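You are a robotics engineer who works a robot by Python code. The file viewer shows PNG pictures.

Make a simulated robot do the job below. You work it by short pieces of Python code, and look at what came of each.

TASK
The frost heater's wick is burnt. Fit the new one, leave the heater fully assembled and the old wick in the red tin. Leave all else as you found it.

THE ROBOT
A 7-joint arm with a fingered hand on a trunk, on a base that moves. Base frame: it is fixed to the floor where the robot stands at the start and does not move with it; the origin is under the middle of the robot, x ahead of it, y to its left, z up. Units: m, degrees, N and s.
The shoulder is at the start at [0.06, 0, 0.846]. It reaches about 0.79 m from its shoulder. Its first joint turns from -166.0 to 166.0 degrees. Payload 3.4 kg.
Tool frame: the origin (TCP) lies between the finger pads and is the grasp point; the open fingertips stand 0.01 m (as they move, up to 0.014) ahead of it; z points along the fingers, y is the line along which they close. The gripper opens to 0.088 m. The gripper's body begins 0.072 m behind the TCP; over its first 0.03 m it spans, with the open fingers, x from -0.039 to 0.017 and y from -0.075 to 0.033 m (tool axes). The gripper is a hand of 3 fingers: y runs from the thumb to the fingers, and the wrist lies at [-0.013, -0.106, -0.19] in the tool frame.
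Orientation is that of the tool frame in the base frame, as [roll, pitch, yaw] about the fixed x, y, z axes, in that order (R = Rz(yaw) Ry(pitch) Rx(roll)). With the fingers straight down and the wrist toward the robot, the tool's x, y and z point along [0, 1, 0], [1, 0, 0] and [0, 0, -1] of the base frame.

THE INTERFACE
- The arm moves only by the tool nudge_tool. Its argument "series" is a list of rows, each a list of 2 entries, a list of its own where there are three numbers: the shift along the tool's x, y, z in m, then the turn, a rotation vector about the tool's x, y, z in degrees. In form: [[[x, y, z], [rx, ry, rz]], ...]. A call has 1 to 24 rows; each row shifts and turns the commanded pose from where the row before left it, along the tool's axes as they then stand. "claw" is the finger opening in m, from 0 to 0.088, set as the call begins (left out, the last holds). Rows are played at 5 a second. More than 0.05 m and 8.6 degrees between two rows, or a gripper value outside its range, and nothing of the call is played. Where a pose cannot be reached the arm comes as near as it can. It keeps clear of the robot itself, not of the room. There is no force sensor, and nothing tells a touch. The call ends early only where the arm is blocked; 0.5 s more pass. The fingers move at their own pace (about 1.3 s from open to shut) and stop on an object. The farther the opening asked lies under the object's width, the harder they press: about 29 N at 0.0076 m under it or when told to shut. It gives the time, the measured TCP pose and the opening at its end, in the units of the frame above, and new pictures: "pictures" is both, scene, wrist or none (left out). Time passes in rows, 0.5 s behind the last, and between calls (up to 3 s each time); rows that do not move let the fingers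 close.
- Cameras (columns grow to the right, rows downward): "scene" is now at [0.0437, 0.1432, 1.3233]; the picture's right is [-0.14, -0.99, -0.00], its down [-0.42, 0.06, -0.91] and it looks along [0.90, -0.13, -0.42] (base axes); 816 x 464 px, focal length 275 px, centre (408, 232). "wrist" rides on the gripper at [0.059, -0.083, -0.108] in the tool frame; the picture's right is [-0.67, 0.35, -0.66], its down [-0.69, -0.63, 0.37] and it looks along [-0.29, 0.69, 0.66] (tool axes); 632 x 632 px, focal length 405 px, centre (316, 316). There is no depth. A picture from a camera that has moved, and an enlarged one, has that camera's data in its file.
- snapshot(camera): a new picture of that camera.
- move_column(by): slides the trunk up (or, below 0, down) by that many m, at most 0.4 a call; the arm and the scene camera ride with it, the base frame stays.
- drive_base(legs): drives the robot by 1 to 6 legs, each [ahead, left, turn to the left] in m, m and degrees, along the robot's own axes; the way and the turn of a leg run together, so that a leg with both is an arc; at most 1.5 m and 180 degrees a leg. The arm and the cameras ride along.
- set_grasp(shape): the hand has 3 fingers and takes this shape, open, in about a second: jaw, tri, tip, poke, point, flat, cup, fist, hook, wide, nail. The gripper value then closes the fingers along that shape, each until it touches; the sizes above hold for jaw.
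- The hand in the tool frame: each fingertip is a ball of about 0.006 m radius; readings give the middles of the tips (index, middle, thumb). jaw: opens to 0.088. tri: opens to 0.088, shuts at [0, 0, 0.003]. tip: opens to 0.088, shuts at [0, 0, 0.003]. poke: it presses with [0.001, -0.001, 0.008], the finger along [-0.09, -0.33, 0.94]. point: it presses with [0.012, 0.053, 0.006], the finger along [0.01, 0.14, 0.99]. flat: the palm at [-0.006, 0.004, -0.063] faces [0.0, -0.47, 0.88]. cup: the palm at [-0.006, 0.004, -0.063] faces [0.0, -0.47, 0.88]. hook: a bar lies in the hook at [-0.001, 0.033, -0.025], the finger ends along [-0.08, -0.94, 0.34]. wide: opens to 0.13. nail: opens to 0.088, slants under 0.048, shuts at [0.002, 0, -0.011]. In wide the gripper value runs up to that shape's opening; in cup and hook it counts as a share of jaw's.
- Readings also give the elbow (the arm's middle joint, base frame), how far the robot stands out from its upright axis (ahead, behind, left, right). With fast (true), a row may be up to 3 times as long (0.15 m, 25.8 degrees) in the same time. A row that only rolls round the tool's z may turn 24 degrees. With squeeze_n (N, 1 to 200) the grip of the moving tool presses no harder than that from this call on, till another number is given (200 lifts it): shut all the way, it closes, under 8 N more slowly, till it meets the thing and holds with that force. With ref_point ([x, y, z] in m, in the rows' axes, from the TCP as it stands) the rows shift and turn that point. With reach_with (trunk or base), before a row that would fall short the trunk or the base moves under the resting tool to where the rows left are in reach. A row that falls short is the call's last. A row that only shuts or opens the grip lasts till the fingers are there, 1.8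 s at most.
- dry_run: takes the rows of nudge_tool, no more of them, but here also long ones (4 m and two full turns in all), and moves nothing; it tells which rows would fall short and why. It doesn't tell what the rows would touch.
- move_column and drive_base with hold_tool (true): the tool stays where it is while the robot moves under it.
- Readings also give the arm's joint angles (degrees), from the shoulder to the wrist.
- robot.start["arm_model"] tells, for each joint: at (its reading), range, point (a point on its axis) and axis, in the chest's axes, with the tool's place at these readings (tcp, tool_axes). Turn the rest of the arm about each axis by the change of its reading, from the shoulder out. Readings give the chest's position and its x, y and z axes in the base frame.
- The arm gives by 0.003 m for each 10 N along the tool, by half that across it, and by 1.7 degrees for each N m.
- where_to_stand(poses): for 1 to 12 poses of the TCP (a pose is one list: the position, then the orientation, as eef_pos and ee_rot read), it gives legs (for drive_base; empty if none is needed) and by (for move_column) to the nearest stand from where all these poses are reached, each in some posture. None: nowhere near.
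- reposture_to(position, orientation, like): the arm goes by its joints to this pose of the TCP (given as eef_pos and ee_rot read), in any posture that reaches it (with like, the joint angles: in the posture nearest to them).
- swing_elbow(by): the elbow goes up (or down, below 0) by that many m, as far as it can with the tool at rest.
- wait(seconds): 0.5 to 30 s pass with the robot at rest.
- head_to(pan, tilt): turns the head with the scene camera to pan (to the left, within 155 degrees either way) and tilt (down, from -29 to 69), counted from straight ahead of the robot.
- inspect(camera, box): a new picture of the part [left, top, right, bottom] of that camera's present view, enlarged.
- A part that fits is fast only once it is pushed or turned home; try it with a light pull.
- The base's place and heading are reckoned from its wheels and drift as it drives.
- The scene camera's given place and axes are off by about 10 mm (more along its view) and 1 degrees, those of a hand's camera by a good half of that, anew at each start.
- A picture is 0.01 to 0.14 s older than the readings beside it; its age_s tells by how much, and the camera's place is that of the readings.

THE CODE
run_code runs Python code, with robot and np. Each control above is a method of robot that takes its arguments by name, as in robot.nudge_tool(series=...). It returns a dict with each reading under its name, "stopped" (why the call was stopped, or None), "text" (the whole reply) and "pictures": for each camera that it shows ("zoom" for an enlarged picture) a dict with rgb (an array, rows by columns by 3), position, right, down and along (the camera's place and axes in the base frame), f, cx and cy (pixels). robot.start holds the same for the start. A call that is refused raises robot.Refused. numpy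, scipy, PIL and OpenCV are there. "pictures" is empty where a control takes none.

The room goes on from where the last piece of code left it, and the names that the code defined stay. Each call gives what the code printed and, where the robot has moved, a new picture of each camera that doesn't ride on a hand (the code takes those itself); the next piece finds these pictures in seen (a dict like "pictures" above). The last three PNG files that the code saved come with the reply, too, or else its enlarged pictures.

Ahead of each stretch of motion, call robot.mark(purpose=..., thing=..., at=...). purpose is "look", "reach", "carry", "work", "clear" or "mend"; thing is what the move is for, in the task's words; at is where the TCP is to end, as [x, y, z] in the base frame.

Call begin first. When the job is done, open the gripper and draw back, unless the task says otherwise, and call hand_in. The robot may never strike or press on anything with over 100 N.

Request:
begin()

```text
The code runs in /workdir/runs/start0.
time_s: 0.0
eef_pos: [0.1651, -0.3669, 1.0695]
ee_rot: [180.0, 0.0, 90.0]
opening: 0.0873
shape: jaw
fingertips: [[0.0054, 0.0493, 0.0015], [-0.0092, 0.0504, 0.0031], [0.0, -0.0501, 0.0009]]
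joint angles: [84.4, 21.9, -10.6, 38.3, 45.9, 114.7, -72.2]
elbow: [0.065, -0.1263, 1.0747]
trunk travel left (down, up): [-0.319, 0.271]
robot x, y, heading: [-0.0019, 0.0031, 0.0]
stands out: [0.245, 0.245, 0.238, 0.425]
chest position: [-0.001, -0.0004, 0.8462]
chest axes: [[1.0, 0.0, 0.0009], [0.0, 1.0, 0.0001], [-0.0009, -0.0001, 1.0]]
head pan, tilt: [-7.9, 24.9]
at 0 s; pictures: scene
```

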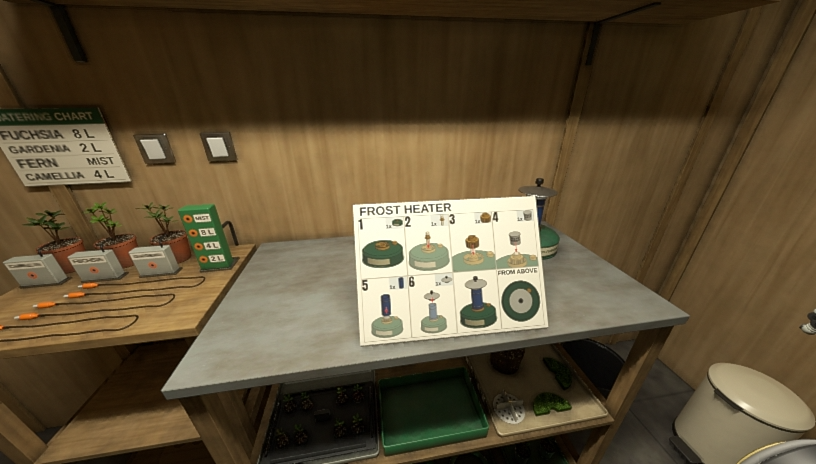

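```python
from PIL import Image
import json
print(robot.start.keys())
print(robot.start['arm_model'])
r=robot.inspect(camera='scene', box=[345,190,560,350])
Image.fromarray(r['pictures']['zoom']['rgb']).save('card.png')
print(r['text'])
r=robot.inspect(camera='scene', box=[490,165,590,275])
Image.fromarray(r['pictures']['zoom']['rgb']).save('heater.png')
r=robot.snapshot(camera='wrist')
Image.fromarray(r['pictures']['wrist']['rgb']).save('wrist.png')
```

```text
dict_keys(['stopped', 'text', 'time_s', 'eef_pos', 'ee_rot', 'opening', 'shape', 'fingertips', 'joint angles', 'elbow', 'trunk travel left (down, up)', 'robot x, y, heading', 'stands out', 'chest position', 'chest axes', 'head pan, tilt', 'pictures', 'arm_model'])
{'at': [84.42, 21.88, -10.62, 38.33, 45.95, 114.72, -72.24], 'range': [[-164.0, 164.0], [-84.0, 118.0], [-147.0, 147.0], [2.0, 147.0], [-164.0, 164.0], [-115.0, 115.0], [-172.0, 172.0]], 'point': [[0.0606, 0.0001, -0.1532], [0.0607, 0.0001, 0.0003], [0.0636, -0.0289, 0.0728], [0.0671, -0.1282, 0.2294], [0.0675, -0.1971, 0.3087], [0.0612, -0.3799, 0.4145], [0.1032, -0.3799, 0.3585]], 'axis': [[-0.0009, -0.0001, -1.0], [0.9953, 0.0973, -0.0009], [0.0371, -0.3708, 0.928], [0.9948, -0.0746, -0.0695], [-0.0298, -0.865, 0.5009], [0.7618, 0.3047, 0.5717], [0.6003, -0.0003, -0.7998]], 'slides': [False, False, False, False, False, False, False], 'tcp': [0.1668, -0.3672, 0.2245], 'tool_axes': [[0.0003, 1.0, -0.0001], [1.0, -0.0003, -0.0019], [-0.0019, -0.0001, -1.0]]}
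2.90 times; it has an f, cx and cy of its own
at 0 s; pictures: card.png, heater.png, wrist.png
```

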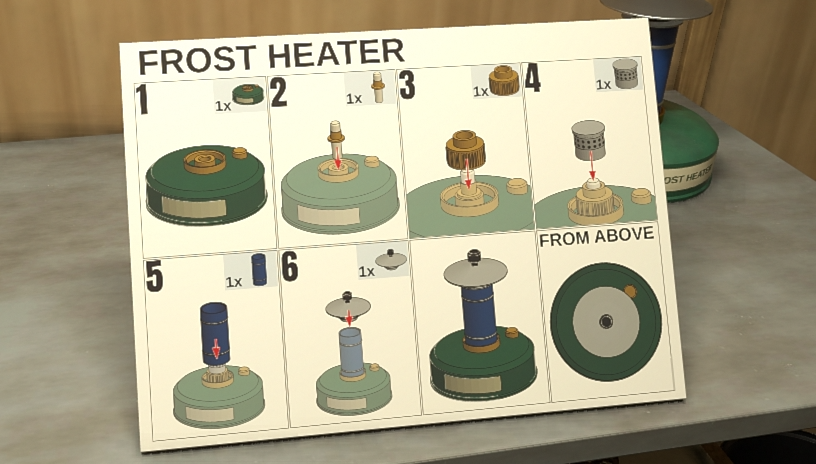

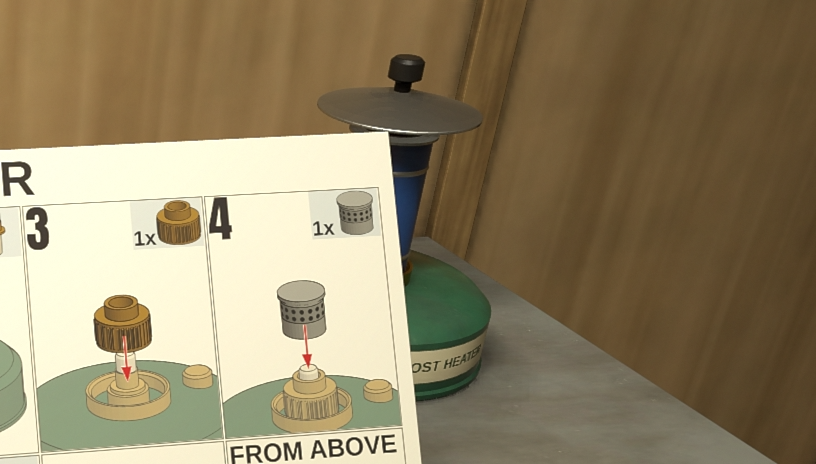

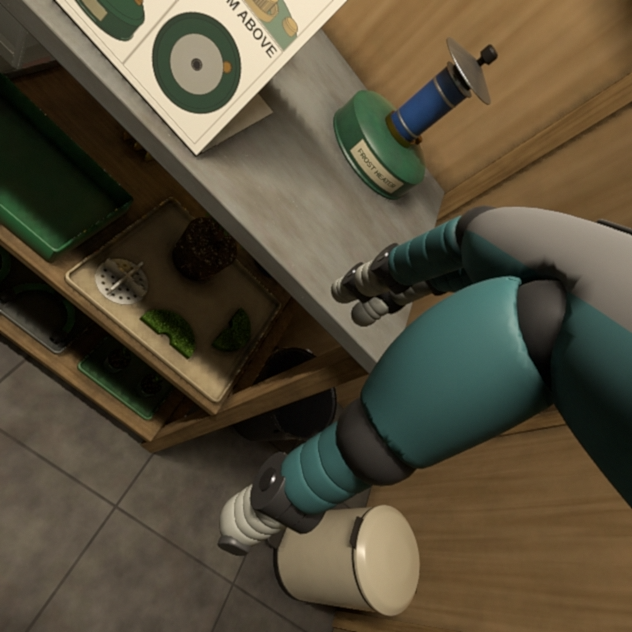

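```python
for i,b in enumerate([[350,205,455,285],[445,200,550,280],[355,270,470,348]]):
    r=robot.inspect(camera='scene', box=b)
    Image.fromarray(r['pictures']['zoom']['rgb']).save(f'card{i}.png')
```

```text
at 0 s; pictures: card0.png, card1.png, card2.png
```

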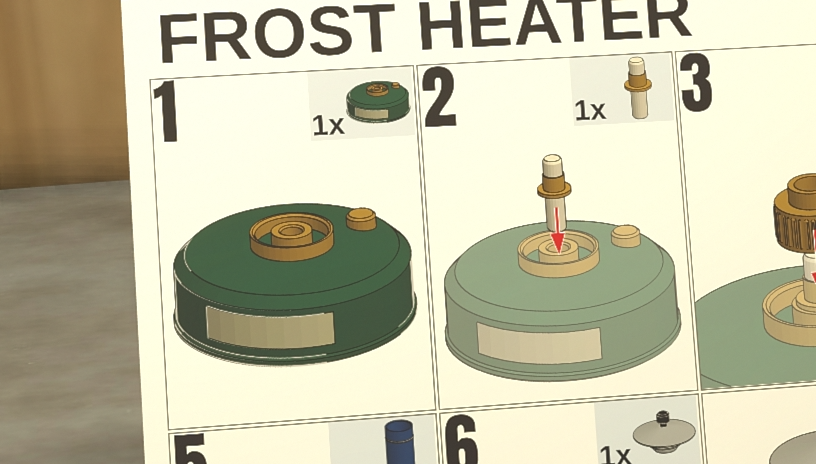

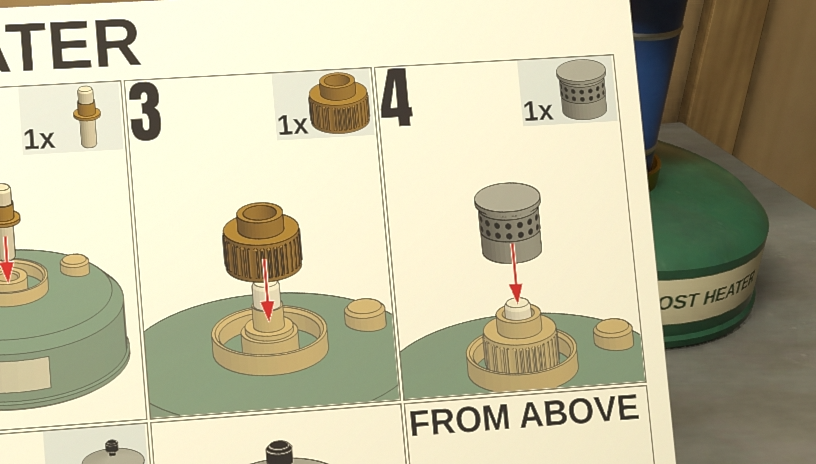

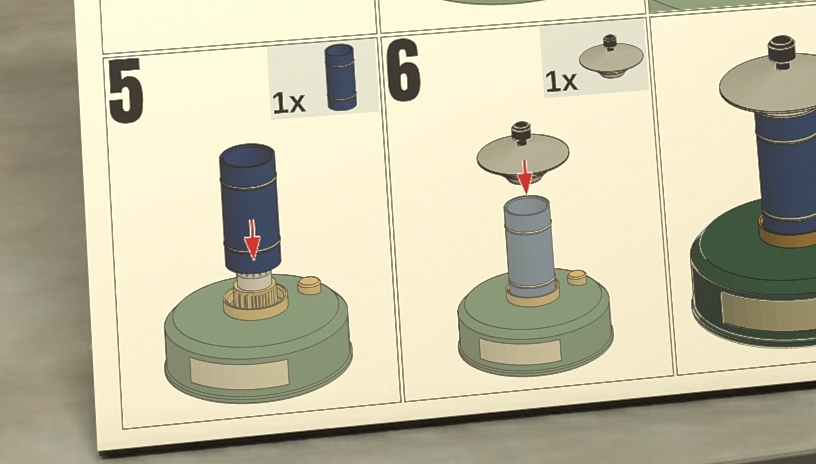

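```python
from scipy.spatial.transform import Rotation as Rot
def ray(p,u,v):
    d=np.array(p['along'])+np.array(p['right'])*(u-p['cx'])/p['f']+np.array(p['down'])*(v-p['cy'])/p['f']
    return np.array(p['position'],float), d/np.linalg.norm(d)
def tri(*rays):
    A=np.zeros((3,3));b=np.zeros(3)
    for o,d in rays:
        M=np.eye(3)-np.outer(d,d);A+=M;b+=M@o
    x=np.linalg.solve(A,b)
    return x,[float(np.linalg.norm(np.cross(x-o,d))) for o,d in rays]
def onz(p,u,v,z):
    o,d=ray(p,u,v);return o+d*(z-o[2])/d[2]
def proj(p,X):
    d=np.array(X)-np.array(p['position']);z=d@np.array(p['along'])
    return np.array([p['cx']+p['f']*(d@np.array(p['right']))/z,p['cy']+p['f']*(d@np.array(p['down']))/z])
np.set_printoptions(precision=4,suppress=True)
S0=robot.snapshot(camera='scene')['pictures']['scene']
W0=robot.snapshot(camera='wrist')['pictures']['wrist']
print({k:v for k,v in S0.items() if k!='rgb'})
print({k:v for k,v in W0.items() if k!='rgb'})
print('knob',tri(ray(S0,540,181),ray(W0,489,54)))
print('card BR',tri(ray(S0,549,326),ray(W0,196,154)))
print('bench FR',tri(ray(S0,689,317),ray(W0,378,361)))
print('card FA',tri(ray(S0,521.5,300.5),ray(W0,196,64)))
```

```text
{'position': array([0.0437, 0.1432, 1.3233]), 'right': array([-0.1381, -0.9904, -0.0002]), 'down': array([-0.4156,  0.0582, -0.9077]), 'along': array([ 0.899 , -0.1252, -0.4197]), 'f': 274.6, 'cx': 408.0, 'cy': 232.0, 'age_s': 0.042}
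{'position': array([ 0.0814, -0.3088,  1.1788]), 'right': array([ 0.3485, -0.6695,  0.656 ]), 'down': array([-0.6288, -0.686 , -0.3661]), 'along': array([ 0.6951, -0.285 , -0.66  ]), 'f': 405.2, 'cx': 316.0, 'cy': 316.0, 'age_s': 0.029}
knob (array([ 0.834 , -0.3871,  1.0988]), [0.006398729493700599, 0.006398729493701133])
card BR (array([ 0.4548, -0.2279,  0.8748]), [0.007352491997697008, 0.007352491997696989])
bench FR (array([ 0.4229, -0.5401,  0.8882]), [0.008731102538364314, 0.008731102538364224])
card FA (array([ 0.4874, -0.1707,  0.927 ]), [0.006053006825080624, 0.006053006825080462])
at 0 s; pictures: none, as the robot has not moved
```

```python
for n,uv in dict(FL=(163,391),FR=(689,317),BL=(257,243),BR=(544,224),cardBL=(361,346),cardBR=(549,327),heat=(548,257)).items():
    print(n,onz(S0,*uv,0.875))
for n,uv in dict(FR=(378,361),BR=(443,190),cardBR=(196,154),cardfoot=(271,111),heat=(378,143)).items():
    print('w',n,onz(W0,*uv,0.875))
print(robot.start['stands out'])
```

```text
FL [0.4144 0.5189 0.875 ]
FR [ 0.446  -0.5736  0.875 ]
BL [0.9859 0.5579 0.875 ]
BR [ 1.0041 -0.5604  0.875 ]
cardBL [0.4659 0.1817 0.875 ]
cardBR [ 0.4617 -0.2317  0.875 ]
heat [ 0.7492 -0.4143  0.875 ]
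w FR [ 0.4248 -0.5434  0.875 ]
w BR [ 0.9734 -0.5599  0.875 ]
w cardBR [ 0.4433 -0.2283  0.875 ]
w cardfoot [ 0.622  -0.2331  0.875 ]
w heat [ 0.8474 -0.38    0.875 ]
[0.245, 0.245, 0.238, 0.425]
at 0 s; pictures: none, as the robot has not moved
```

```python
robot.mark(purpose='look', thing='frost heater, red tin and the floor beside the bench', at=[0.165,-0.367,1.32])
r=robot.move_column(by=0.25); print(r['text'])
r=robot.head_to(pan=-40,tilt=48); print(r['text'])
S1=r['pictures']['scene']
```

```text
time_s: 3.4
eef_pos: [0.1649, -0.3675, 1.3183]
ee_rot: [179.9, -0.1, 90.0]
opening: 0.0874
shape: jaw
fingertips: [[0.0054, 0.0493, 0.0015], [-0.0092, 0.0504, 0.0031], [0.0, -0.0501, 0.0009]]
joint angles: [84.5, 21.8, -10.6, 38.8, 45.9, 114.5, -72.5]
elbow: [0.0636, -0.1284, 1.3273]
trunk travel left (down, up): [-0.569, 0.021]
robot x, y, heading: [-0.0019, 0.0031, 0.0]
stands out: [0.245, 0.245, 0.238, 0.426]
chest position: [-0.0008, -0.0003, 1.0954]
chest axes: [[1.0, 0.0, 0.0009], [0.0, 1.0, 0.0001], [-0.0009, -0.0001, 1.0]]
head pan, tilt: [-7.9, 24.9]
time_s: 4.8
eef_pos: [0.1644, -0.3671, 1.3194]
ee_rot: [180.0, 0.0, 90.0]
opening: 0.0874
shape: jaw
fingertips: [[0.0054, 0.0493, 0.0015], [-0.0092, 0.0504, 0.0031], [0.0, -0.0501, 0.0009]]
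joint angles: [84.6, 21.9, -10.5, 38.4, 45.9, 114.7, -72.3]
elbow: [0.0664, -0.1287, 1.3221]
trunk travel left (down, up): [-0.569, 0.021]
robot x, y, heading: [-0.0019, 0.0031, 0.0]
stands out: [0.245, 0.245, 0.237, 0.426]
chest position: [-0.0008, -0.0004, 1.095]
chest axes: [[1.0, 0.0, 0.0009], [0.0, 1.0, 0.0001], [-0.0009, -0.0001, 1.0]]
head pan, tilt: [-40.0, 48.1]
at 5 s; pictures: scene
```

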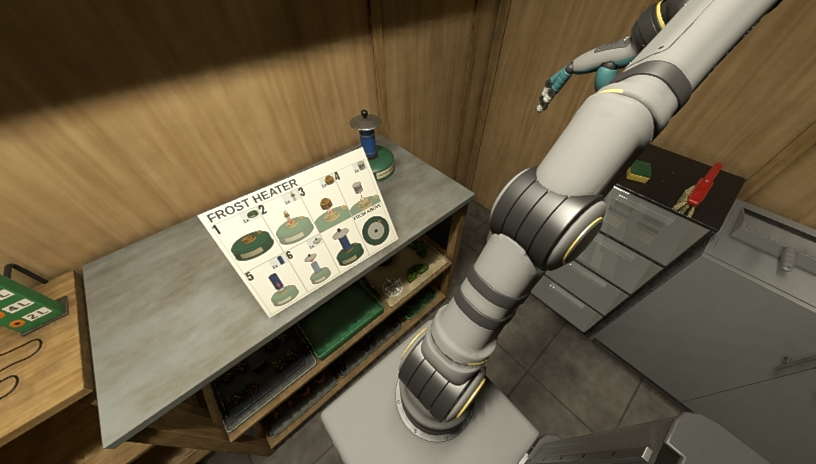

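```python
print({k:v for k,v in S1.items() if k!='rgb'})
for uv in [(585,333),(530,290),(597,340),(680,405)]: print(onz(S1,*uv,0))
print('knob',tri(ray(S0,540,181),ray(W0,489,54),ray(S1,364,113)))
print('cardTR',tri(ray(S0,534.5,196.5),ray(S1,363,147)))
print('cardTL',tri(ray(S0,353,205),ray(S1,197,217)))
print('FR',tri(ray(S0,689,317),ray(S1,474,194)))
print('FL',tri(ray(S0,163,391),ray(S1,104,447)))
W1=robot.snapshot(camera='wrist')['pictures']['wrist']
Image.fromarray(W1['rgb']).save('wrist.png')
```

```text
{'position': array([0.0068, 0.1007, 1.5333]), 'right': array([-0.6422, -0.7665, -0.0007]), 'down': array([-0.5697,  0.4778, -0.6687]), 'along': array([ 0.5129, -0.4291, -0.7435]), 'f': 274.6, 'cx': 408.0, 'cy': 232.0, 'age_s': 0.049}
[-0.1645 -1.057   0.    ]
[ 0.1926 -1.0578 -0.    ]
[-0.2264 -1.0698  0.    ]
[-0.6275 -1.0667  0.    ]
knob (array([ 0.8316, -0.3875,  1.0995]), [0.006067456391314908, 0.006961065534312883, 0.002337706598906071])
cardTR (array([ 0.6099, -0.237 ,  1.1288]), [0.0044219988024794335, 0.004421998802479682])
cardTL (array([0.591 , 0.1787, 1.1359]), [0.002699494490932132, 0.0026994944909321523])
FR (array([ 0.4651, -0.6095,  0.8525]), [0.0009832734946800667, 0.0009832734946800537])
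FL (array([0.3976, 0.5007, 0.8961]), [0.0008659155465880659, 0.0008659155465883216])
at 5 s; pictures: wrist.png
```

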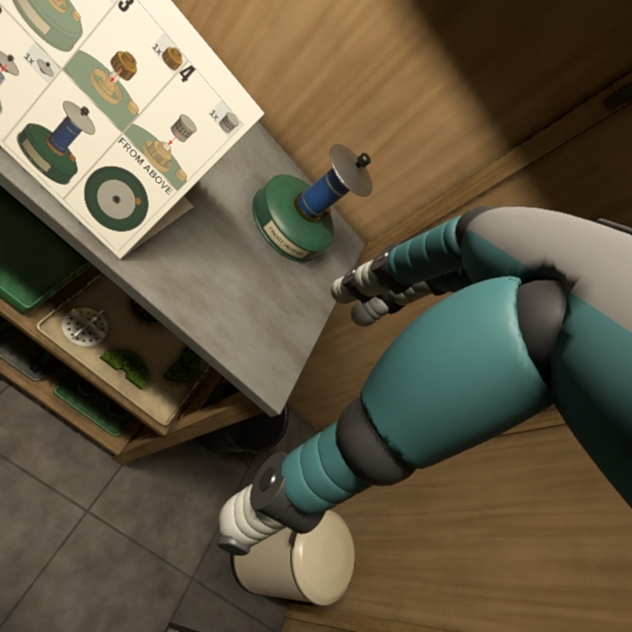

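```python
robot.mark(purpose='reach', thing='frost heater (stand in front of it)', at=[0.295,-0.817,1.32])
r=robot.drive_base(legs=[[0.13,-0.45,0]]); print(r['text'])
r=robot.head_to(pan=8,tilt=38); print(r['text'])
S2=r['pictures']['scene']
```

```text
time_s: 7.6
eef_pos: [0.2931, -0.8207, 1.3201]
ee_rot: [180.0, 0.0, 90.0]
opening: 0.0874
shape: jaw
fingertips: [[0.0054, 0.0493, 0.0015], [-0.0092, 0.0504, 0.0031], [0.0, -0.0501, 0.0009]]
joint angles: [84.5, 21.9, -10.5, 38.2, 46.0, 114.7, -72.1]
elbow: [0.1915, -0.5842, 1.3271]
trunk travel left (down, up): [-0.569, 0.021]
robot x, y, heading: [0.129, -0.4581, 0.0]
stands out: [0.261, 0.261, 0.26, 0.424]
chest position: [0.1261, -0.4543, 1.0953]
chest axes: [[1.0, 0.001, 0.0011], [-0.001, 1.0, -0.0006], [-0.0011, 0.0006, 1.0]]
head pan, tilt: [-40.0, 48.1]
time_s: 9.2
eef_pos: [0.292, -0.8215, 1.3206]
ee_rot: [180.0, 0.0, 90.0]
opening: 0.0874
shape: jaw
fingertips: [[0.0054, 0.0493, 0.0015], [-0.0092, 0.0504, 0.0031], [0.0, -0.0501, 0.0009]]
joint angles: [84.5, 22.0, -10.5, 38.2, 46.0, 114.7, -72.1]
elbow: [0.1915, -0.5842, 1.3271]
trunk travel left (down, up): [-0.569, 0.021]
robot x, y, heading: [0.129, -0.4579, 0.0]
stands out: [0.261, 0.261, 0.26, 0.425]
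chest position: [0.1251, -0.4553, 1.0956]
chest axes: [[1.0, 0.001, 0.0009], [-0.001, 1.0, 0.0001], [-0.0009, -0.0001, 1.0]]
head pan, tilt: [8.1, 37.9]
at 9 s; pictures: scene
```

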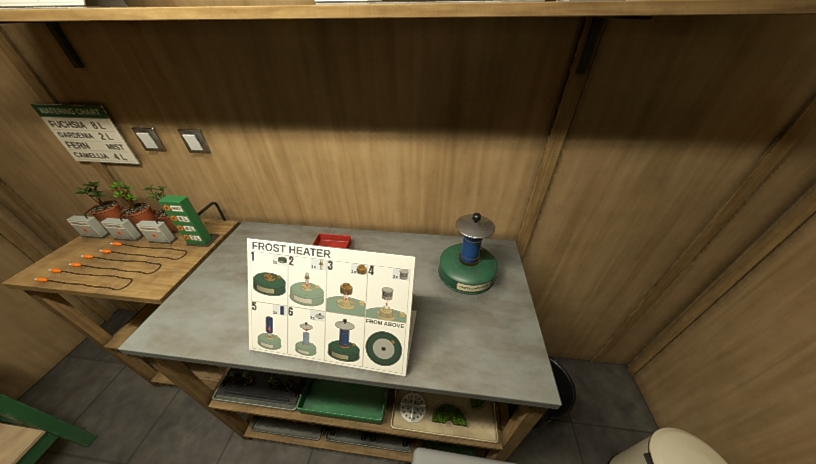

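```python
print({k:v for k,v in S2.items() if k!='rgb'})
r=robot.inspect(camera='scene', box=[280,205,400,275]); Z_tin=r['pictures']['zoom']
Image.fromarray(Z_tin['rgb']).save('a.png')
r=robot.inspect(camera='scene', box=[400,205,540,300]); Z_h2=r['pictures']['zoom']
Image.fromarray(Z_h2['rgb']).save('b.png')
W2=robot.snapshot(camera='wrist')['pictures']['wrist']
Image.fromarray(W2['rgb']).save('wrist.png')
print(onz(S2,332,243,0.89))
for uv in [(121,349),(561,405),(516,240),(241,222)]: print(onz(S2,*uv,0.875))
```

```text
{'position': array([ 0.1628, -0.2834,  1.5499]), 'right': array([ 0.1411, -0.99  ,  0.    ]), 'down': array([-0.608 , -0.0867, -0.7892]), 'along': array([ 0.7813,  0.1114, -0.6142]), 'f': 274.6, 'cx': 408.0, 'cy': 232.0, 'age_s': 0.037}
[0.8964 0.1069 0.89  ]
[0.4289 0.5042 0.875 ]
[ 0.4524 -0.5839  0.875 ]
[ 1.0304 -0.5805  0.875 ]
[0.9901 0.5427 0.875 ]
at 9 s; pictures: a.png, b.png, wrist.png
```

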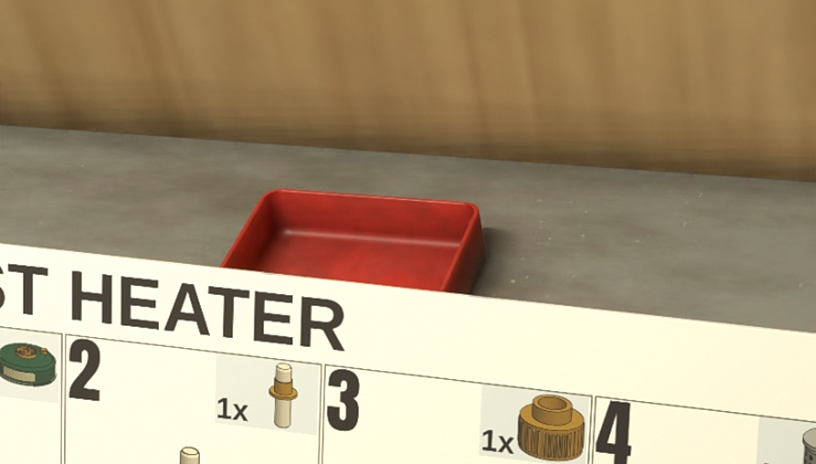

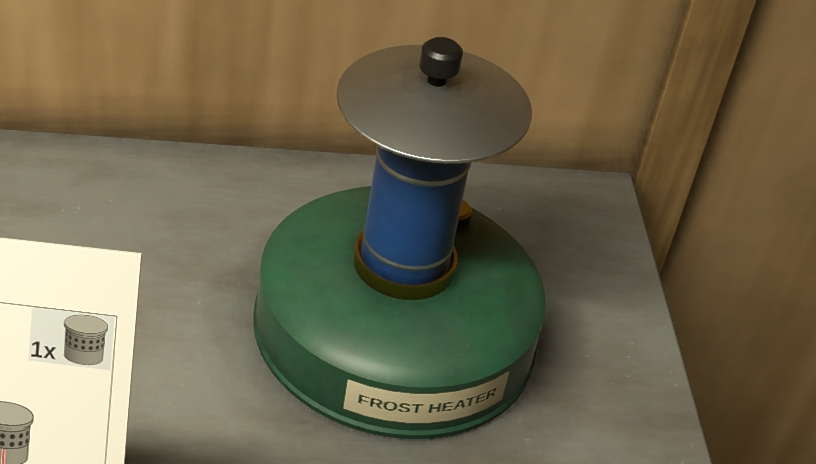

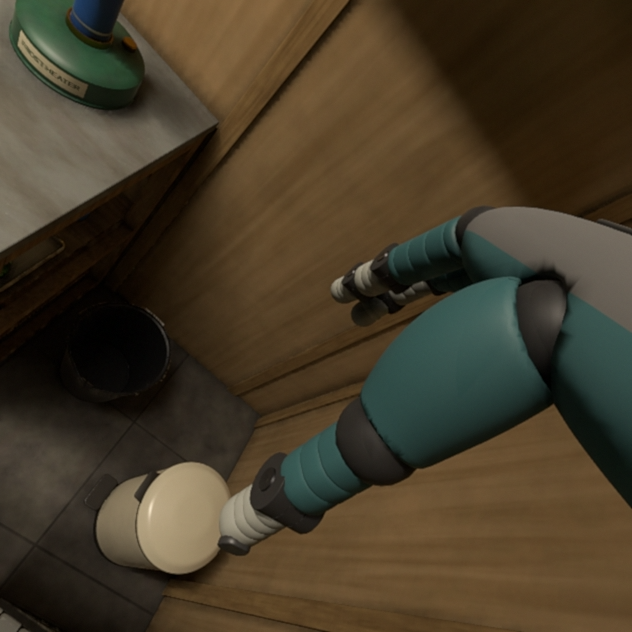

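```python
AM=robot.start['arm_model']
def fk_all(q,chest_pos,chest_axes=np.eye(3)):
    R=np.eye(3);t=np.zeros(3);pts=[]
    for i in range(7):
        p=np.array(AM['point'][i]);a=np.array(AM['axis'][i]);a=a/np.linalg.norm(a)
        pts.append(R@p+t)
        Ri=Rot.from_rotvec(a*np.radians(q[i]-AM['at'][i])).as_matrix()
        t=R@(p-Ri@p)+t;R=R@Ri
    tcp=R@np.array(AM['tcp'])+t;Rt=R@np.array(AM['tool_axes']).T
    C=np.array(chest_axes).T
    return np.array([C@p+chest_pos for p in pts]),C@tcp+chest_pos,C@Rt
def state():
    return robot.snapshot(camera='scene')
r=state();print(r.keys());print(r['text'])
print(tri(ray(W0,150,445),ray(W1,122,460)), 'low shelf corner')
print(tri(ray(W0,215,413),ray(W1,165,432)), 'tray corner')
print(tri(ray(W0,378,361),ray(W1,277,414)), 'bench FR')
print(tri(ray(W0,196,154),ray(W1,120,257)), 'card BR')
print(tri(ray(W0,271,111),ray(W1,192,205)), 'card foot')
print(tri(ray(W0,489,54),ray(W1,363,160)), 'knob')
print(onz(S2,412,449,0.94),onz(S2,510,462,0.94))
def R_of(rpy): return Rot.from_euler('xyz',rpy,degrees=True).as_matrix()
st=robot.start
Rt=R_of(st['ee_rot']);
for f in st['fingertips']: print(proj(W0,np.array(st['eef_pos'])+Rt@np.array(f)))
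r=robot.inspect(camera='wrist',box=[310,250,410,350]);Image.fromarray(r['pictures']['zoom']['rgb']).save('a.png')
r=robot.inspect(camera='wrist',box=[200,470,300,570]);Image.fromarray(r['pictures']['zoom']['rgb']).save('b.png')
print({k:v for k,v in r['pictures']['zoom'].items() if k!='rgb'},r['pictures']['zoom']['rgb'].shape)
```

```text
dict_keys(['stopped', 'text', 'taken', 'pictures'])
taken
(array([ 0.4811, -0.5745, -0.014 ]), [0.004738792179215221, 0.004738792179215202]) low shelf corner
(array([ 0.4642, -0.5413,  0.4202]), [0.003090382462697332, 0.0030903824626976385]) tray corner
(array([ 0.4497, -0.5734,  0.8492]), [0.010807943579966308, 0.010807943579966303]) bench FR
(array([ 0.4633, -0.2229,  0.858 ]), [0.0008960056303852603, 0.0008960056303852994]) card BR
(array([ 0.652 , -0.2279,  0.8581]), [0.000980769565664256, 0.0009807695656641816]) card foot
(array([ 0.8172, -0.3829,  1.0946]), [0.0007565403734601236, 0.0007565403734599703]) knob
[ 0.312  -0.2694  0.94  ] [ 0.318  -0.4407  0.94  ]
[336.0773 300.4864]
[355.2149 322.5052]
[238.0014 528.4928]
{'position': array([ 0.2087, -0.7626,  1.4278]), 'right': array([ 0.3489, -0.6695,  0.6557]), 'down': array([-0.629 , -0.686 , -0.3658]), 'along': array([ 0.6948, -0.2849, -0.6604]), 'f': 2560.9, 'cx': 733.1, 'cy': -973.3, 'age_s': 0.025} (632, 632, 3)
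at 9 s; pictures: a.png, b.png
```

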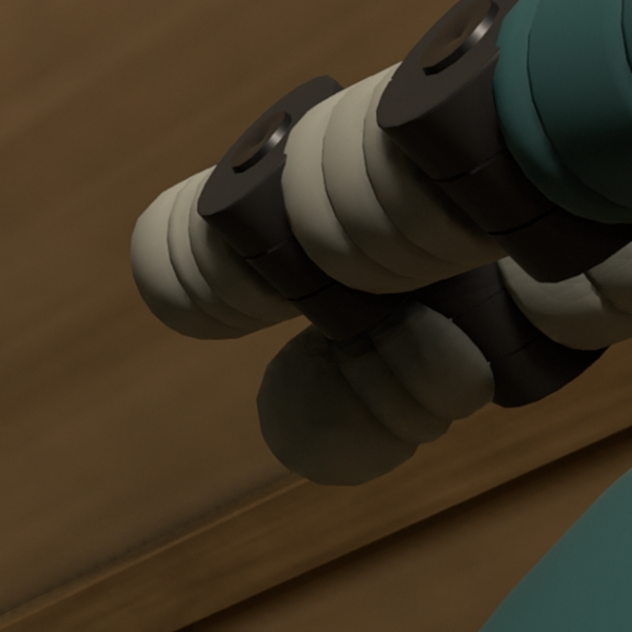

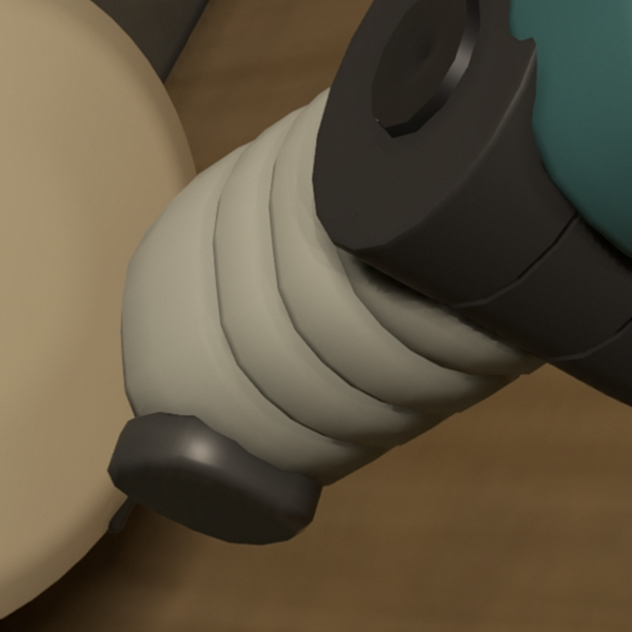

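```python
from scipy.spatial.transform import Slerp
LOG=[]   # pictures with readings
CUR={}
def note_state(r):
    if 'eef_pos' in r:
        CUR.update(p=np.array(r['eef_pos'],float),R=R_of(r['ee_rot']),r=r)
def Rdown(yaw): return R_of([180,0,yaw])
def rows_from(poses,p0,R0):
    rows=[];p,R=p0,R0
    for pn,Rn in poses:
        rows.append([(R.T@(pn-p)).tolist(),np.degrees(Rot.from_matrix(R.T@Rn).as_rotvec()).tolist()])
        p,R=pn,Rn
    return rows
def plan(wps,p0,R0,vmax=0.045,vend=0.008,vstart=0.015,acc=0.012,blend=0.04,wmax=8.0):
    """wps: list of (pos,R or None). Rounded polyline, eased speed; step sizes per row."""
    P=[np.array(p0,float)]+[np.array(w[0],float) for w in wps]
    Rs=[R0]
    for w in wps: Rs.append(Rs[-1] if w[1] is None else w[1])
    L=[max(np.linalg.norm(P[i+1]-P[i]),1e-6) for i in range(len(P)-1)]
    cum=np.r_[0,np.cumsum(L)]
    sl=Slerp(cum,Rot.from_matrix(Rs))
    def lin(s): return np.array([np.interp(s,cum,[p[k] for p in P]) for k in range(3)])
    def pos(s):
        for i in range(1,len(P)-1):
            b=min(blend,L[i-1]*0.45,L[i]*0.45)
            if abs(s-cum[i])<b:
                t=(s-cum[i]+b)/(2*b)
                return (1-t)**2*lin(cum[i]-b)+2*t*(1-t)*P[i]+t*t*lin(cum[i]+b)
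        return lin(s)
    T=cum[-1];s=0;ss=[]
    while s<T-1e-9:
        v=min(vmax,np.sqrt(vstart**2+2*acc*s),max(vend,np.sqrt(vend**2+acc**2+2*acc*max(T-s-vend,0))-acc))
        while np.degrees((sl(s).inv()*sl(min(T,s+v))).magnitude())>wmax: v*=0.9
        s+=v;ss.append(s)
    ss=np.array(ss)*T/ss[-1]
    out=[(pos(min(s,T)),sl(min(s,T)).as_matrix()) for s in ss]
    return out
CMD={}
def sync():
    CMD['p']=CUR['p'].copy();CMD['R']=CUR['R'].copy()
def go(wps,claw=None,squeeze=None,hold=0,dry=False,**kw):
    poses=plan(wps,CMD['p'],CMD['R'],**kw)
    poses+= [poses[-1]]*hold
    r=None
    for k in range(0,len(poses),24):
        part=poses[k:k+24]
        rows=rows_from(part,CMD['p'],CMD['R'])
        if dry:
            print(len(poses),'rows');print(robot.dry_run(series=rows)['text']);return
        a=dict(series=rows)
        if claw is not None and k==0: a['claw']=claw
        if squeeze is not None and k==0: a['squeeze_n']=squeeze
        r=robot.nudge_tool(**a);note_state(r)
        CMD['p'],CMD['R']=part[-1][0].copy(),part[-1][1].copy()
        if r['stopped']:
            print('STOPPED',r['stopped']);print(r['text']);break
    brief(r,len(poses));return r
def brief(r,n=None):
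    e=CUR['p']-CMD['p'];a=np.degrees(Rot.from_matrix(CUR['R']@CMD['R'].T).as_rotvec())
    print(f"rows {n} t={r['time_s']} pos {CUR['p']} rot {r['ee_rot']} err mm {np.round(e*1000,1)} deg {np.round(a,2)} open {r['opening']} q {r['joint angles']} elbow {r['elbow']} chest {r['chest position']}")
def grip(claw,squeeze=None,n=1):
    a=dict(series=[[[0,0,0],[0,0,0]]]*n,claw=claw)
    if squeeze is not None:a['squeeze_n']=squeeze
    r=robot.nudge_tool(**a);note_state(r);brief(r,n);print(r['fingertips']);return r
print(robot.where_to_stand(poses=[[0.82,-0.385,1.15,180,0,100],[0.82,-0.385,0.95,180,0,100],[0.55,-0.48,0.90,180,0,100],[0.55,-0.33,0.90,180,0,100]])['text'])
CUR.update(p=np.array([0.292,-0.8215,1.3206]),R=Rdown(90));sync()
go([((0.76,-0.385,1.16),Rdown(100))],dry=True)
go([((0.82,-0.385,1.16),Rdown(100))],dry=True)
```

```text
legs: None
by: None
19 rows
every row is in reach
fingertips at the last pose, as now bent (base frame): [[0.808, -0.372, 1.158], [0.812, -0.386, 1.157], [0.712, -0.394, 1.159]]
20 rows
would fall short: row 18, 19, 20 (row 18: the arm is stretched; short by 0.007 m and 0.0 degrees; no clear posture reaches the last pose from here; it does with the base 0.1 m ahead and 0.0 to the left; it does with the tool turned by [25.0, -17.0, 0.0] degrees about the base axes; with reach_with the robot looks for a place from which the rows are in reach)
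fingertips at the last pose, as now bent (base frame): [[0.869, -0.372, 1.157], [0.872, -0.386, 1.156], [0.772, -0.394, 1.158]]
at 9 s; pictures: scene
```

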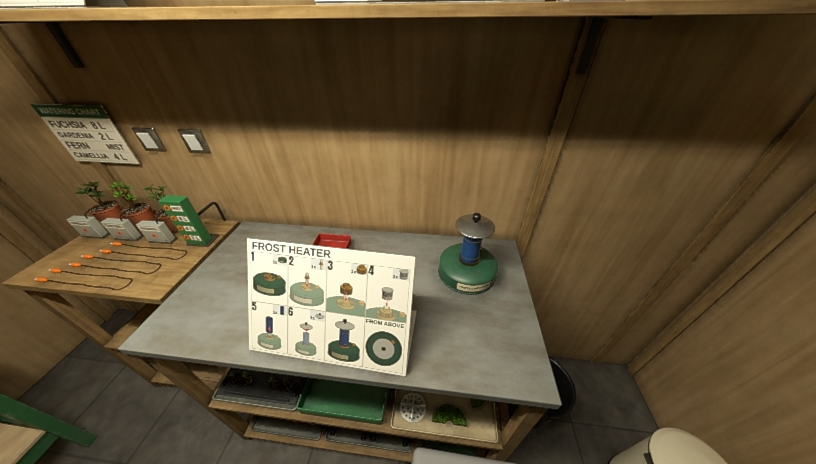

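```python
from scipy.optimize import least_squares
RNG=np.array(AM['range'])
def ik(p,R,chest,q0,C=np.eye(3)):
    def f(q):
        pts,t,Rt=fk_all(q,chest,C)
        return np.r_[(t-p)*1000,np.degrees(Rot.from_matrix(Rt@R.T).as_rotvec())*5,(q-q0)*0.003]
    s=least_squares(f,np.clip(q0,RNG[:,0]+1e-3,RNG[:,1]-1e-3),bounds=(RNG[:,0],RNG[:,1]))
    return s.x,np.linalg.norm(s.fun[:6]),fk_all(s.x,chest,C)[0]
for P in [[0.82,-0.385,1.14,180,0,100],[0.82,-0.385,0.95,180,0,100],[0.55,-0.48,0.90,180,0,100],[0.55,-0.33,0.90,180,0,100],[0.65,-0.5,0.88,180,0,100],[0.87,0.11,0.92,180,0,100]]:
    print(P,robot.where_to_stand(poses=[P])['text'].replace('\n',' '))
    q,e,pts=ik(np.array(P[:3]),R_of(P[3:]),np.array([0.185,-0.455,1.11]),np.array([0,45,0,60,0,30,0.]))
    print(np.round(q),round(e,2),pts[3])
```

```text
[0.82, -0.385, 1.14, 180, 0, 100] legs: None by: None
[-2. 30.  4. 64.  1. 49. -5.] 0.0 [ 0.4071 -0.4467  1.3174]
[0.82, -0.385, 0.95, 180, 0, 100] legs: [] by: 0.0
[-0. 41.  6. 83. -1. 19. -6.] 0.0 [ 0.4427 -0.4502  1.284 ]
[0.55, -0.48, 0.9, 180, 0, 100] legs: [] by: 0.0
[  58.   12.   42.  147.  128.   12. -155.] 18.42 [ 0.3082 -0.5104  1.3593]
[0.55, -0.33, 0.9, 180, 0, 100] legs: [] by: 0.0
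[ 48.  31.  73. 147.  61. -35. -65.] 7.61 [ 0.3656 -0.5383  1.3286]
[0.65, -0.5, 0.88, 180, 0, 100] legs: [] by: 0.0
[ 45.  29.  32. 128. -25.  -7.  -5.] 0.0 [ 0.3666 -0.5489  1.3237]
[0.87, 0.11, 0.92, 180, 0, 100] legs: None by: None
[-47.  85. -17.  14. -10.  38.  47.] 145.4 [ 0.4313 -0.2692  1.0996]
at 9 s; pictures: scene
```

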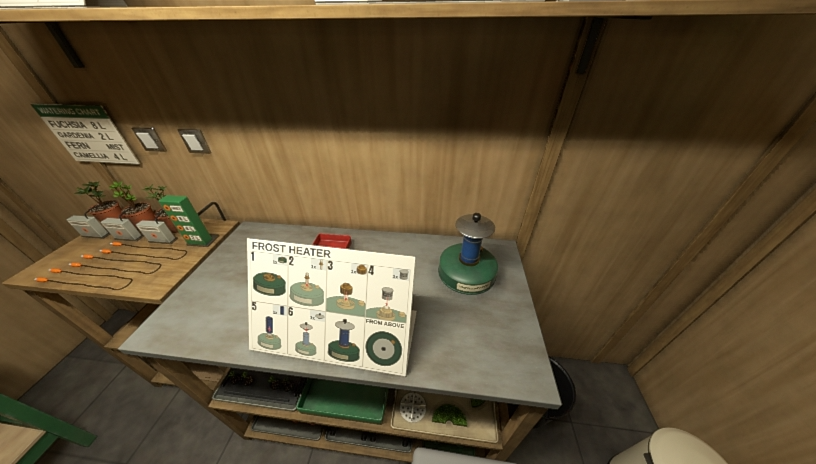

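```python
def shot(cam,tag=None,box=None,save=None):
    r=robot.snapshot(camera=cam) if box is None else robot.inspect(camera=cam,box=[int(round(b)) for b in box])
    p=r['pictures'][cam if box is None else 'zoom']
    p=dict(p);p['cam']=cam;p['tcp']=CUR['p'].copy();p['R']=CUR['R'].copy();p['stand']=CUR.get('stand');p['tag']=tag
    if tag: PICS[tag]=p
    if save: Image.fromarray(p['rgb']).save(save)
    return p
PICS={}
for t,p,c,s in [('S0',S0,'scene',0),('S1',S1,'scene',0),('S2',S2,'scene',1),('W0',W0,'wrist',0),('W1',W1,'wrist',0),('W2',W2,'wrist',1)]:
    p=dict(p);p['cam']=c;p['stand']=s;PICS[t]=p
robot.mark(purpose='reach', thing='hood of the frost heater', at=[0.73,-0.44,1.17])
r=robot.drive_base(legs=[[0.058,0,0]]);note_state(r);sync();CUR['stand']=2;print(r['text'])
CMD['R']=Rdown(90)
shot('scene','S3');shot('wrist','W3')
go([((0.73,-0.44,1.17),Rdown(140))],dry=True)
go([((0.82,-0.385,1.14),Rdown(140))],dry=True)
```

```text
time_s: 10.4
eef_pos: [0.3481, -0.822, 1.3186]
ee_rot: [180.0, 0.0, 90.0]
opening: 0.0874
shape: jaw
fingertips: [[0.0054, 0.0493, 0.0015], [-0.0092, 0.0504, 0.0031], [0.0, -0.0501, 0.0009]]
joint angles: [84.5, 22.0, -10.5, 38.2, 46.0, 114.7, -72.2]
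elbow: [0.252, -0.5822, 1.3271]
trunk travel left (down, up): [-0.569, 0.021]
robot x, y, heading: [0.1832, -0.4543, -0.1]
stands out: [0.268, 0.266, 0.261, 0.425]
chest position: [0.1838, -0.4565, 1.0964]
chest axes: [[1.0, 0.0011, 0.0006], [-0.0011, 1.0, 0.0001], [-0.0006, -0.0001, 1.0]]
head pan, tilt: [8.1, 37.9]
17 rows
every row is in reach
fingertips at the last pose, as now bent (base frame): [[0.76, -0.399, 1.17], [0.771, -0.408, 1.169], [0.7, -0.478, 1.171]]
20 rows
every row is in reach
fingertips at the last pose, as now bent (base frame): [[0.85, -0.344, 1.14], [0.861, -0.352, 1.139], [0.79, -0.423, 1.141]]
at 10 s; pictures: scene
```

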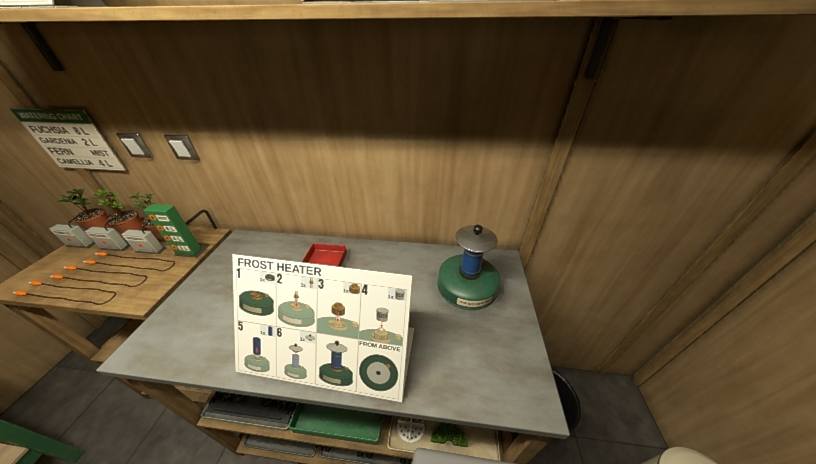

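```python
shot('scene','S3z',box=[405,218,545,314])
go([((0.71,-0.46,1.18),Rdown(140))],claw=0.06,vend=0.015)
print(CUR['r']['fingertips'])
shot('wrist','W4',save='wrist.png');shot('scene','S4')
```

```text
rows 16 t=14.9 pos [ 0.7118 -0.462   1.1842] rot [-179.7, 0.1, 140.1] err mm [ 1.8 -2.   4.2] deg [-0.29  0.12  0.1 ] open 0.0598 q [31.9, 19.0, 25.2, 71.2, 24.1, 72.8, -62.7] elbow [0.3473, -0.5054, 1.331] chest [0.1844, -0.4553, 1.0961]
[[0.0054, 0.0359, 0.0034], [-0.0091, 0.0359, 0.0037], [-0.0006, -0.0372, 0.003]]
at 15 s; pictures: scene, wrist.png
```

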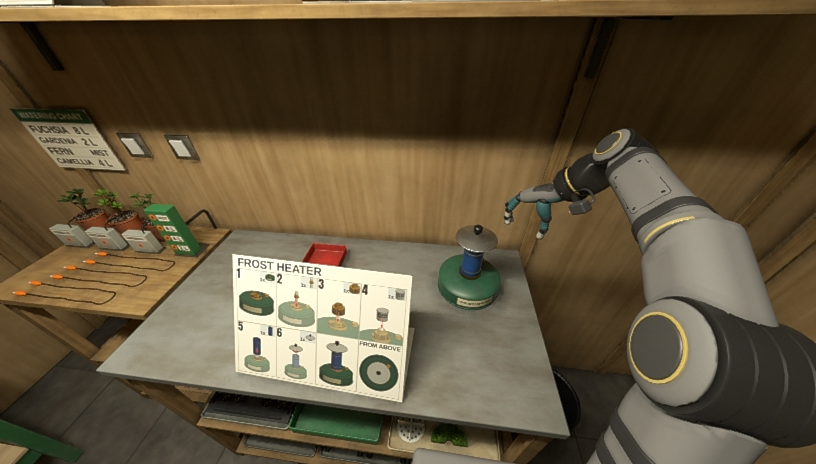

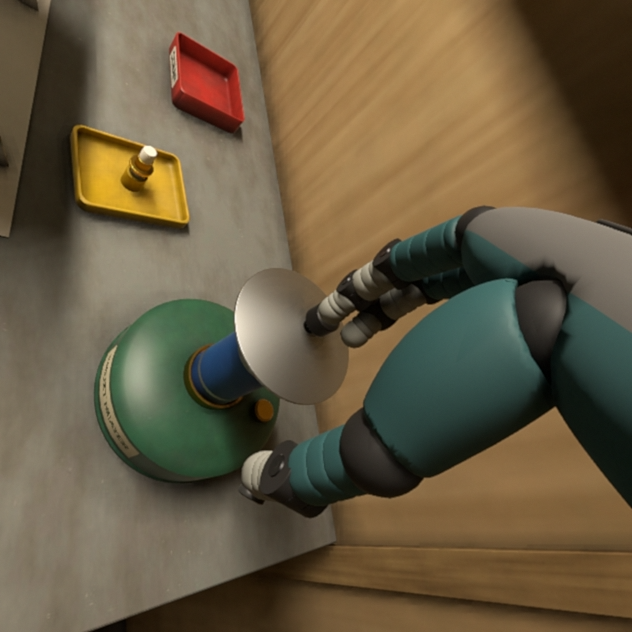

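```python
shot('wrist','W4tray',box=[60,100,200,240],save='a.png')
shot('wrist','W4hood',box=[210,250,380,420],save='b.png')
shot('scene','S4z',box=[430,185,570,265],save='c.png')
W4=PICS['W4']
print(onz(W4,134,182,0.865),onz(W4,205,85,0.87))
```

```text
[ 0.763  -0.1172  0.865 ] [0.8749 0.1224 0.87  ]
at 15 s; pictures: a.png, b.png, c.png
```

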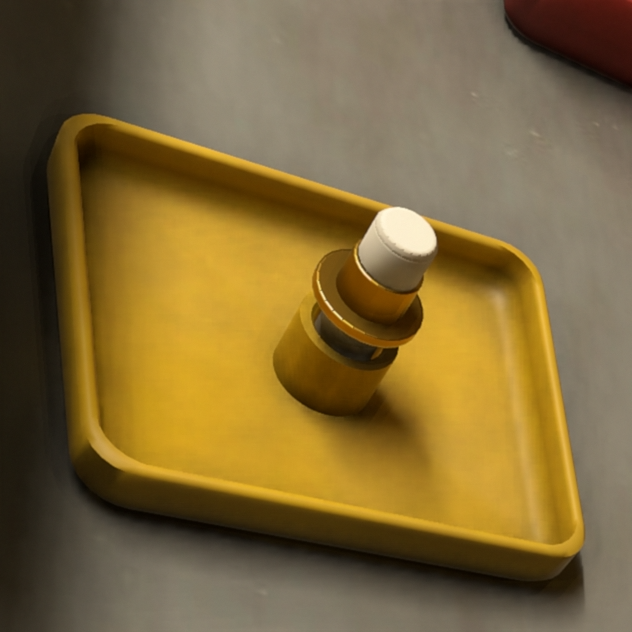

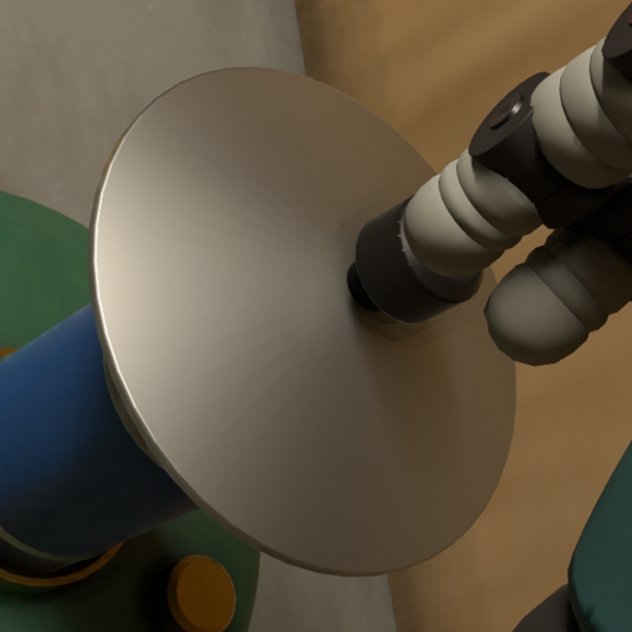

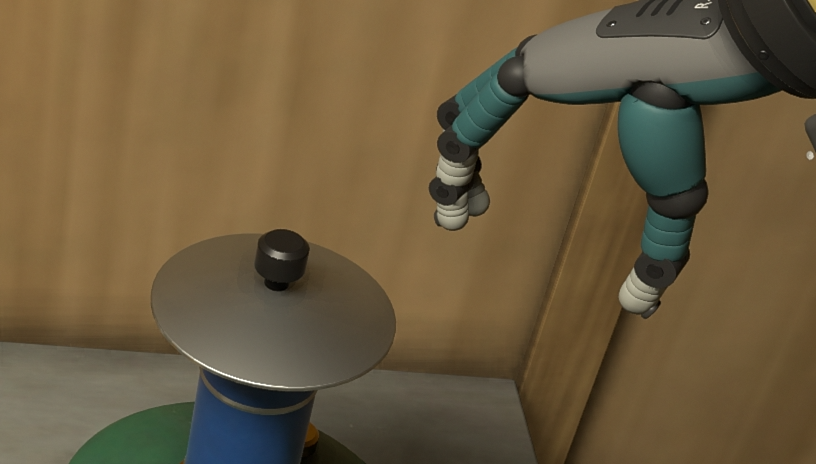

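```python
import cv2
from PIL import ImageDraw
def tips_world():
    return [CUR['p']+CUR['R']@np.array(f) for f in CUR['r']['fingertips']]
a=shot('wrist','W4f',box=[300,275,400,375])
b=shot('wrist','W4t',box=[215,425,315,525])
c=shot('scene','S4f',box=[480,195,570,246])
TIPS={'4':tips_world()}
def grid(p,step=50,pts=None,scale=1):
    im=Image.fromarray(p['rgb']).convert('RGB')
    d=ImageDraw.Draw(im)
    for x in range(0,im.width,step):
        for y in range(0,im.height,step):
            d.point([(x,y),(x+1,y),(x,y+1),(x-1,y),(x,y-1)],fill=(255,255,0))
    return im
for n,p in zip('abc',(a,b,c)):
    im=grid(p);d=ImageDraw.Draw(im)
    for T in TIPS['4']:
        u=proj(p,T);rr=p['f']*0.006/((T-p['position'])@p['along'])
        print(n,u,rr)
        d.ellipse([u[0]-rr,u[1]-rr,u[0]+rr,u[1]+rr],outline=(255,0,0))
    im.save(n+'.png')
```

```text
a [155.2381 300.7553] 89.79440809008287
a [293.2458 445.9946] 87.57721422849157
a [-266.1089 1369.7679] 126.1259265620852
b [ 692.4381 -647.2447] 89.79440809008287
b [ 830.4458 -502.0054] 87.57721422849157
b [271.0911 421.7679] 126.1259265620852
c [242.6242 311.3575] 24.54750820907354
c [274.8146 288.4854] 24.236104446754275
c [539.5749 442.457 ] 26.282656384374672
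at 15 s; pictures: a.png, b.png, c.png
```

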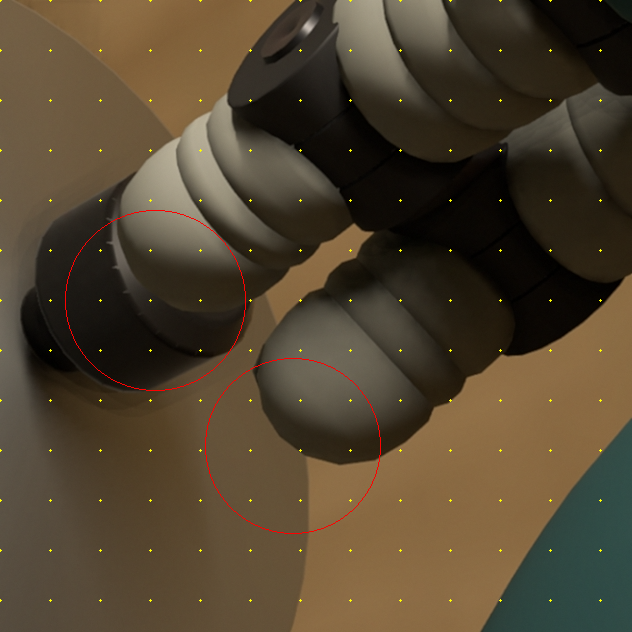

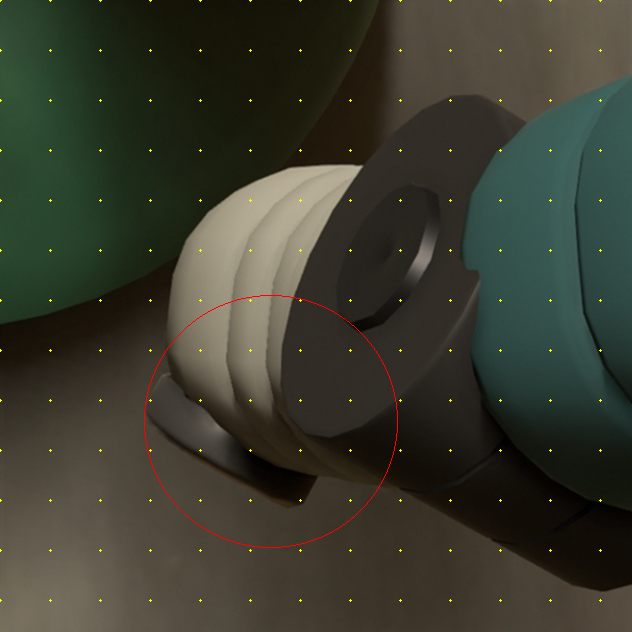

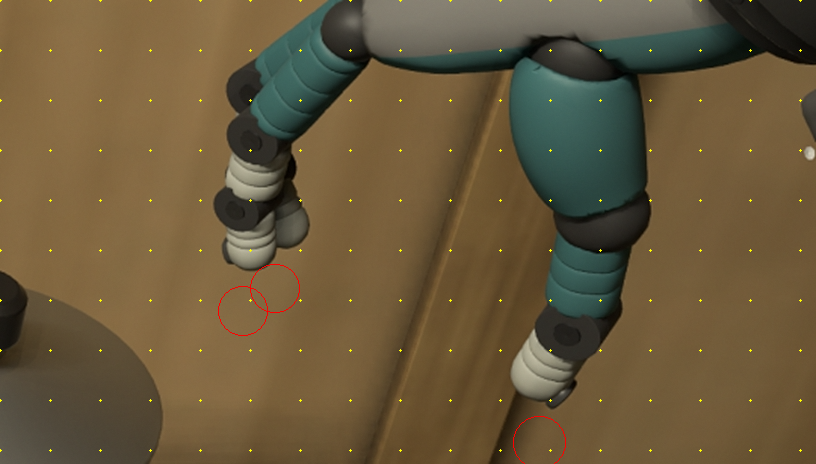

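```python
sift=cv2.SIFT_create(nfeatures=6000,contrastThreshold=0.012)
FE={}
def feats(t):
    if t not in FE:
        g=cv2.cvtColor(PICS[t]['rgb'],cv2.COLOR_RGB2GRAY)
        g=cv2.resize(g,None,fx=2,fy=2,interpolation=cv2.INTER_CUBIC)
        k,d=sift.detectAndCompute(g,None)
        FE[t]=(np.array([q.pt for q in k])/2+0.125,d)   # to edge-origin pixel coords
    return FE[t]
def match(a,b,thr=0.025,ratio=0.72):
    (ka,da),(kb,db)=feats(a),feats(b)
    m=cv2.BFMatcher().knnMatch(da,db,k=2);out=[];seen_=set()
    for x,y in m:
        if x.distance<ratio*y.distance:
            ua,ub=ka[x.queryIdx],kb[x.trainIdx]
            key=tuple(np.round(ua))
            if key in seen_: continue
            ra,rb=ray(PICS[a],*ua),ray(PICS[b],*ub)
            if abs(ra[1]@rb[1])>0.9995: continue
            X,e=tri(ra,rb)
            da_=(X-ra[0])@ra[1];db_=(X-rb[0])@rb[1]
            if da_>0.28 and db_>0.28 and da_<2.5 and e[0]/da_<thr and -0.1<X[2]<1.7 and X[0]>0.38:
                out.append((ua,ub,X));seen_.add(key)
    return out
names=['S0','S1','S2','S3','W0','W1','W2','W3','W4']
MT={}
for i,a in enumerate(names):
    for b in names[i+1:]:
        m=match(a,b)
        if len(m)>=5: MT[(a,b)]=m;print(a,b,len(m))
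```

```text
S0 S1 269
S0 S2 353
S0 S3 354
S0 W0 36
S0 W1 122
S0 W2 5
S1 S2 240
S1 S3 257
S1 W0 31
S1 W1 113
S1 W4 14
S2 S3 794
S2 W0 35
S2 W1 157
S2 W3 8
S2 W4 6
S3 W0 25
S3 W1 163
S3 W2 9
S3 W3 7
S3 W4 12
W0 W1 114
W0 W3 5
W1 W2 9
W1 W4 5
W2 W3 120
W2 W4 9
at 15 s; pictures: none, as the robot has not moved
```

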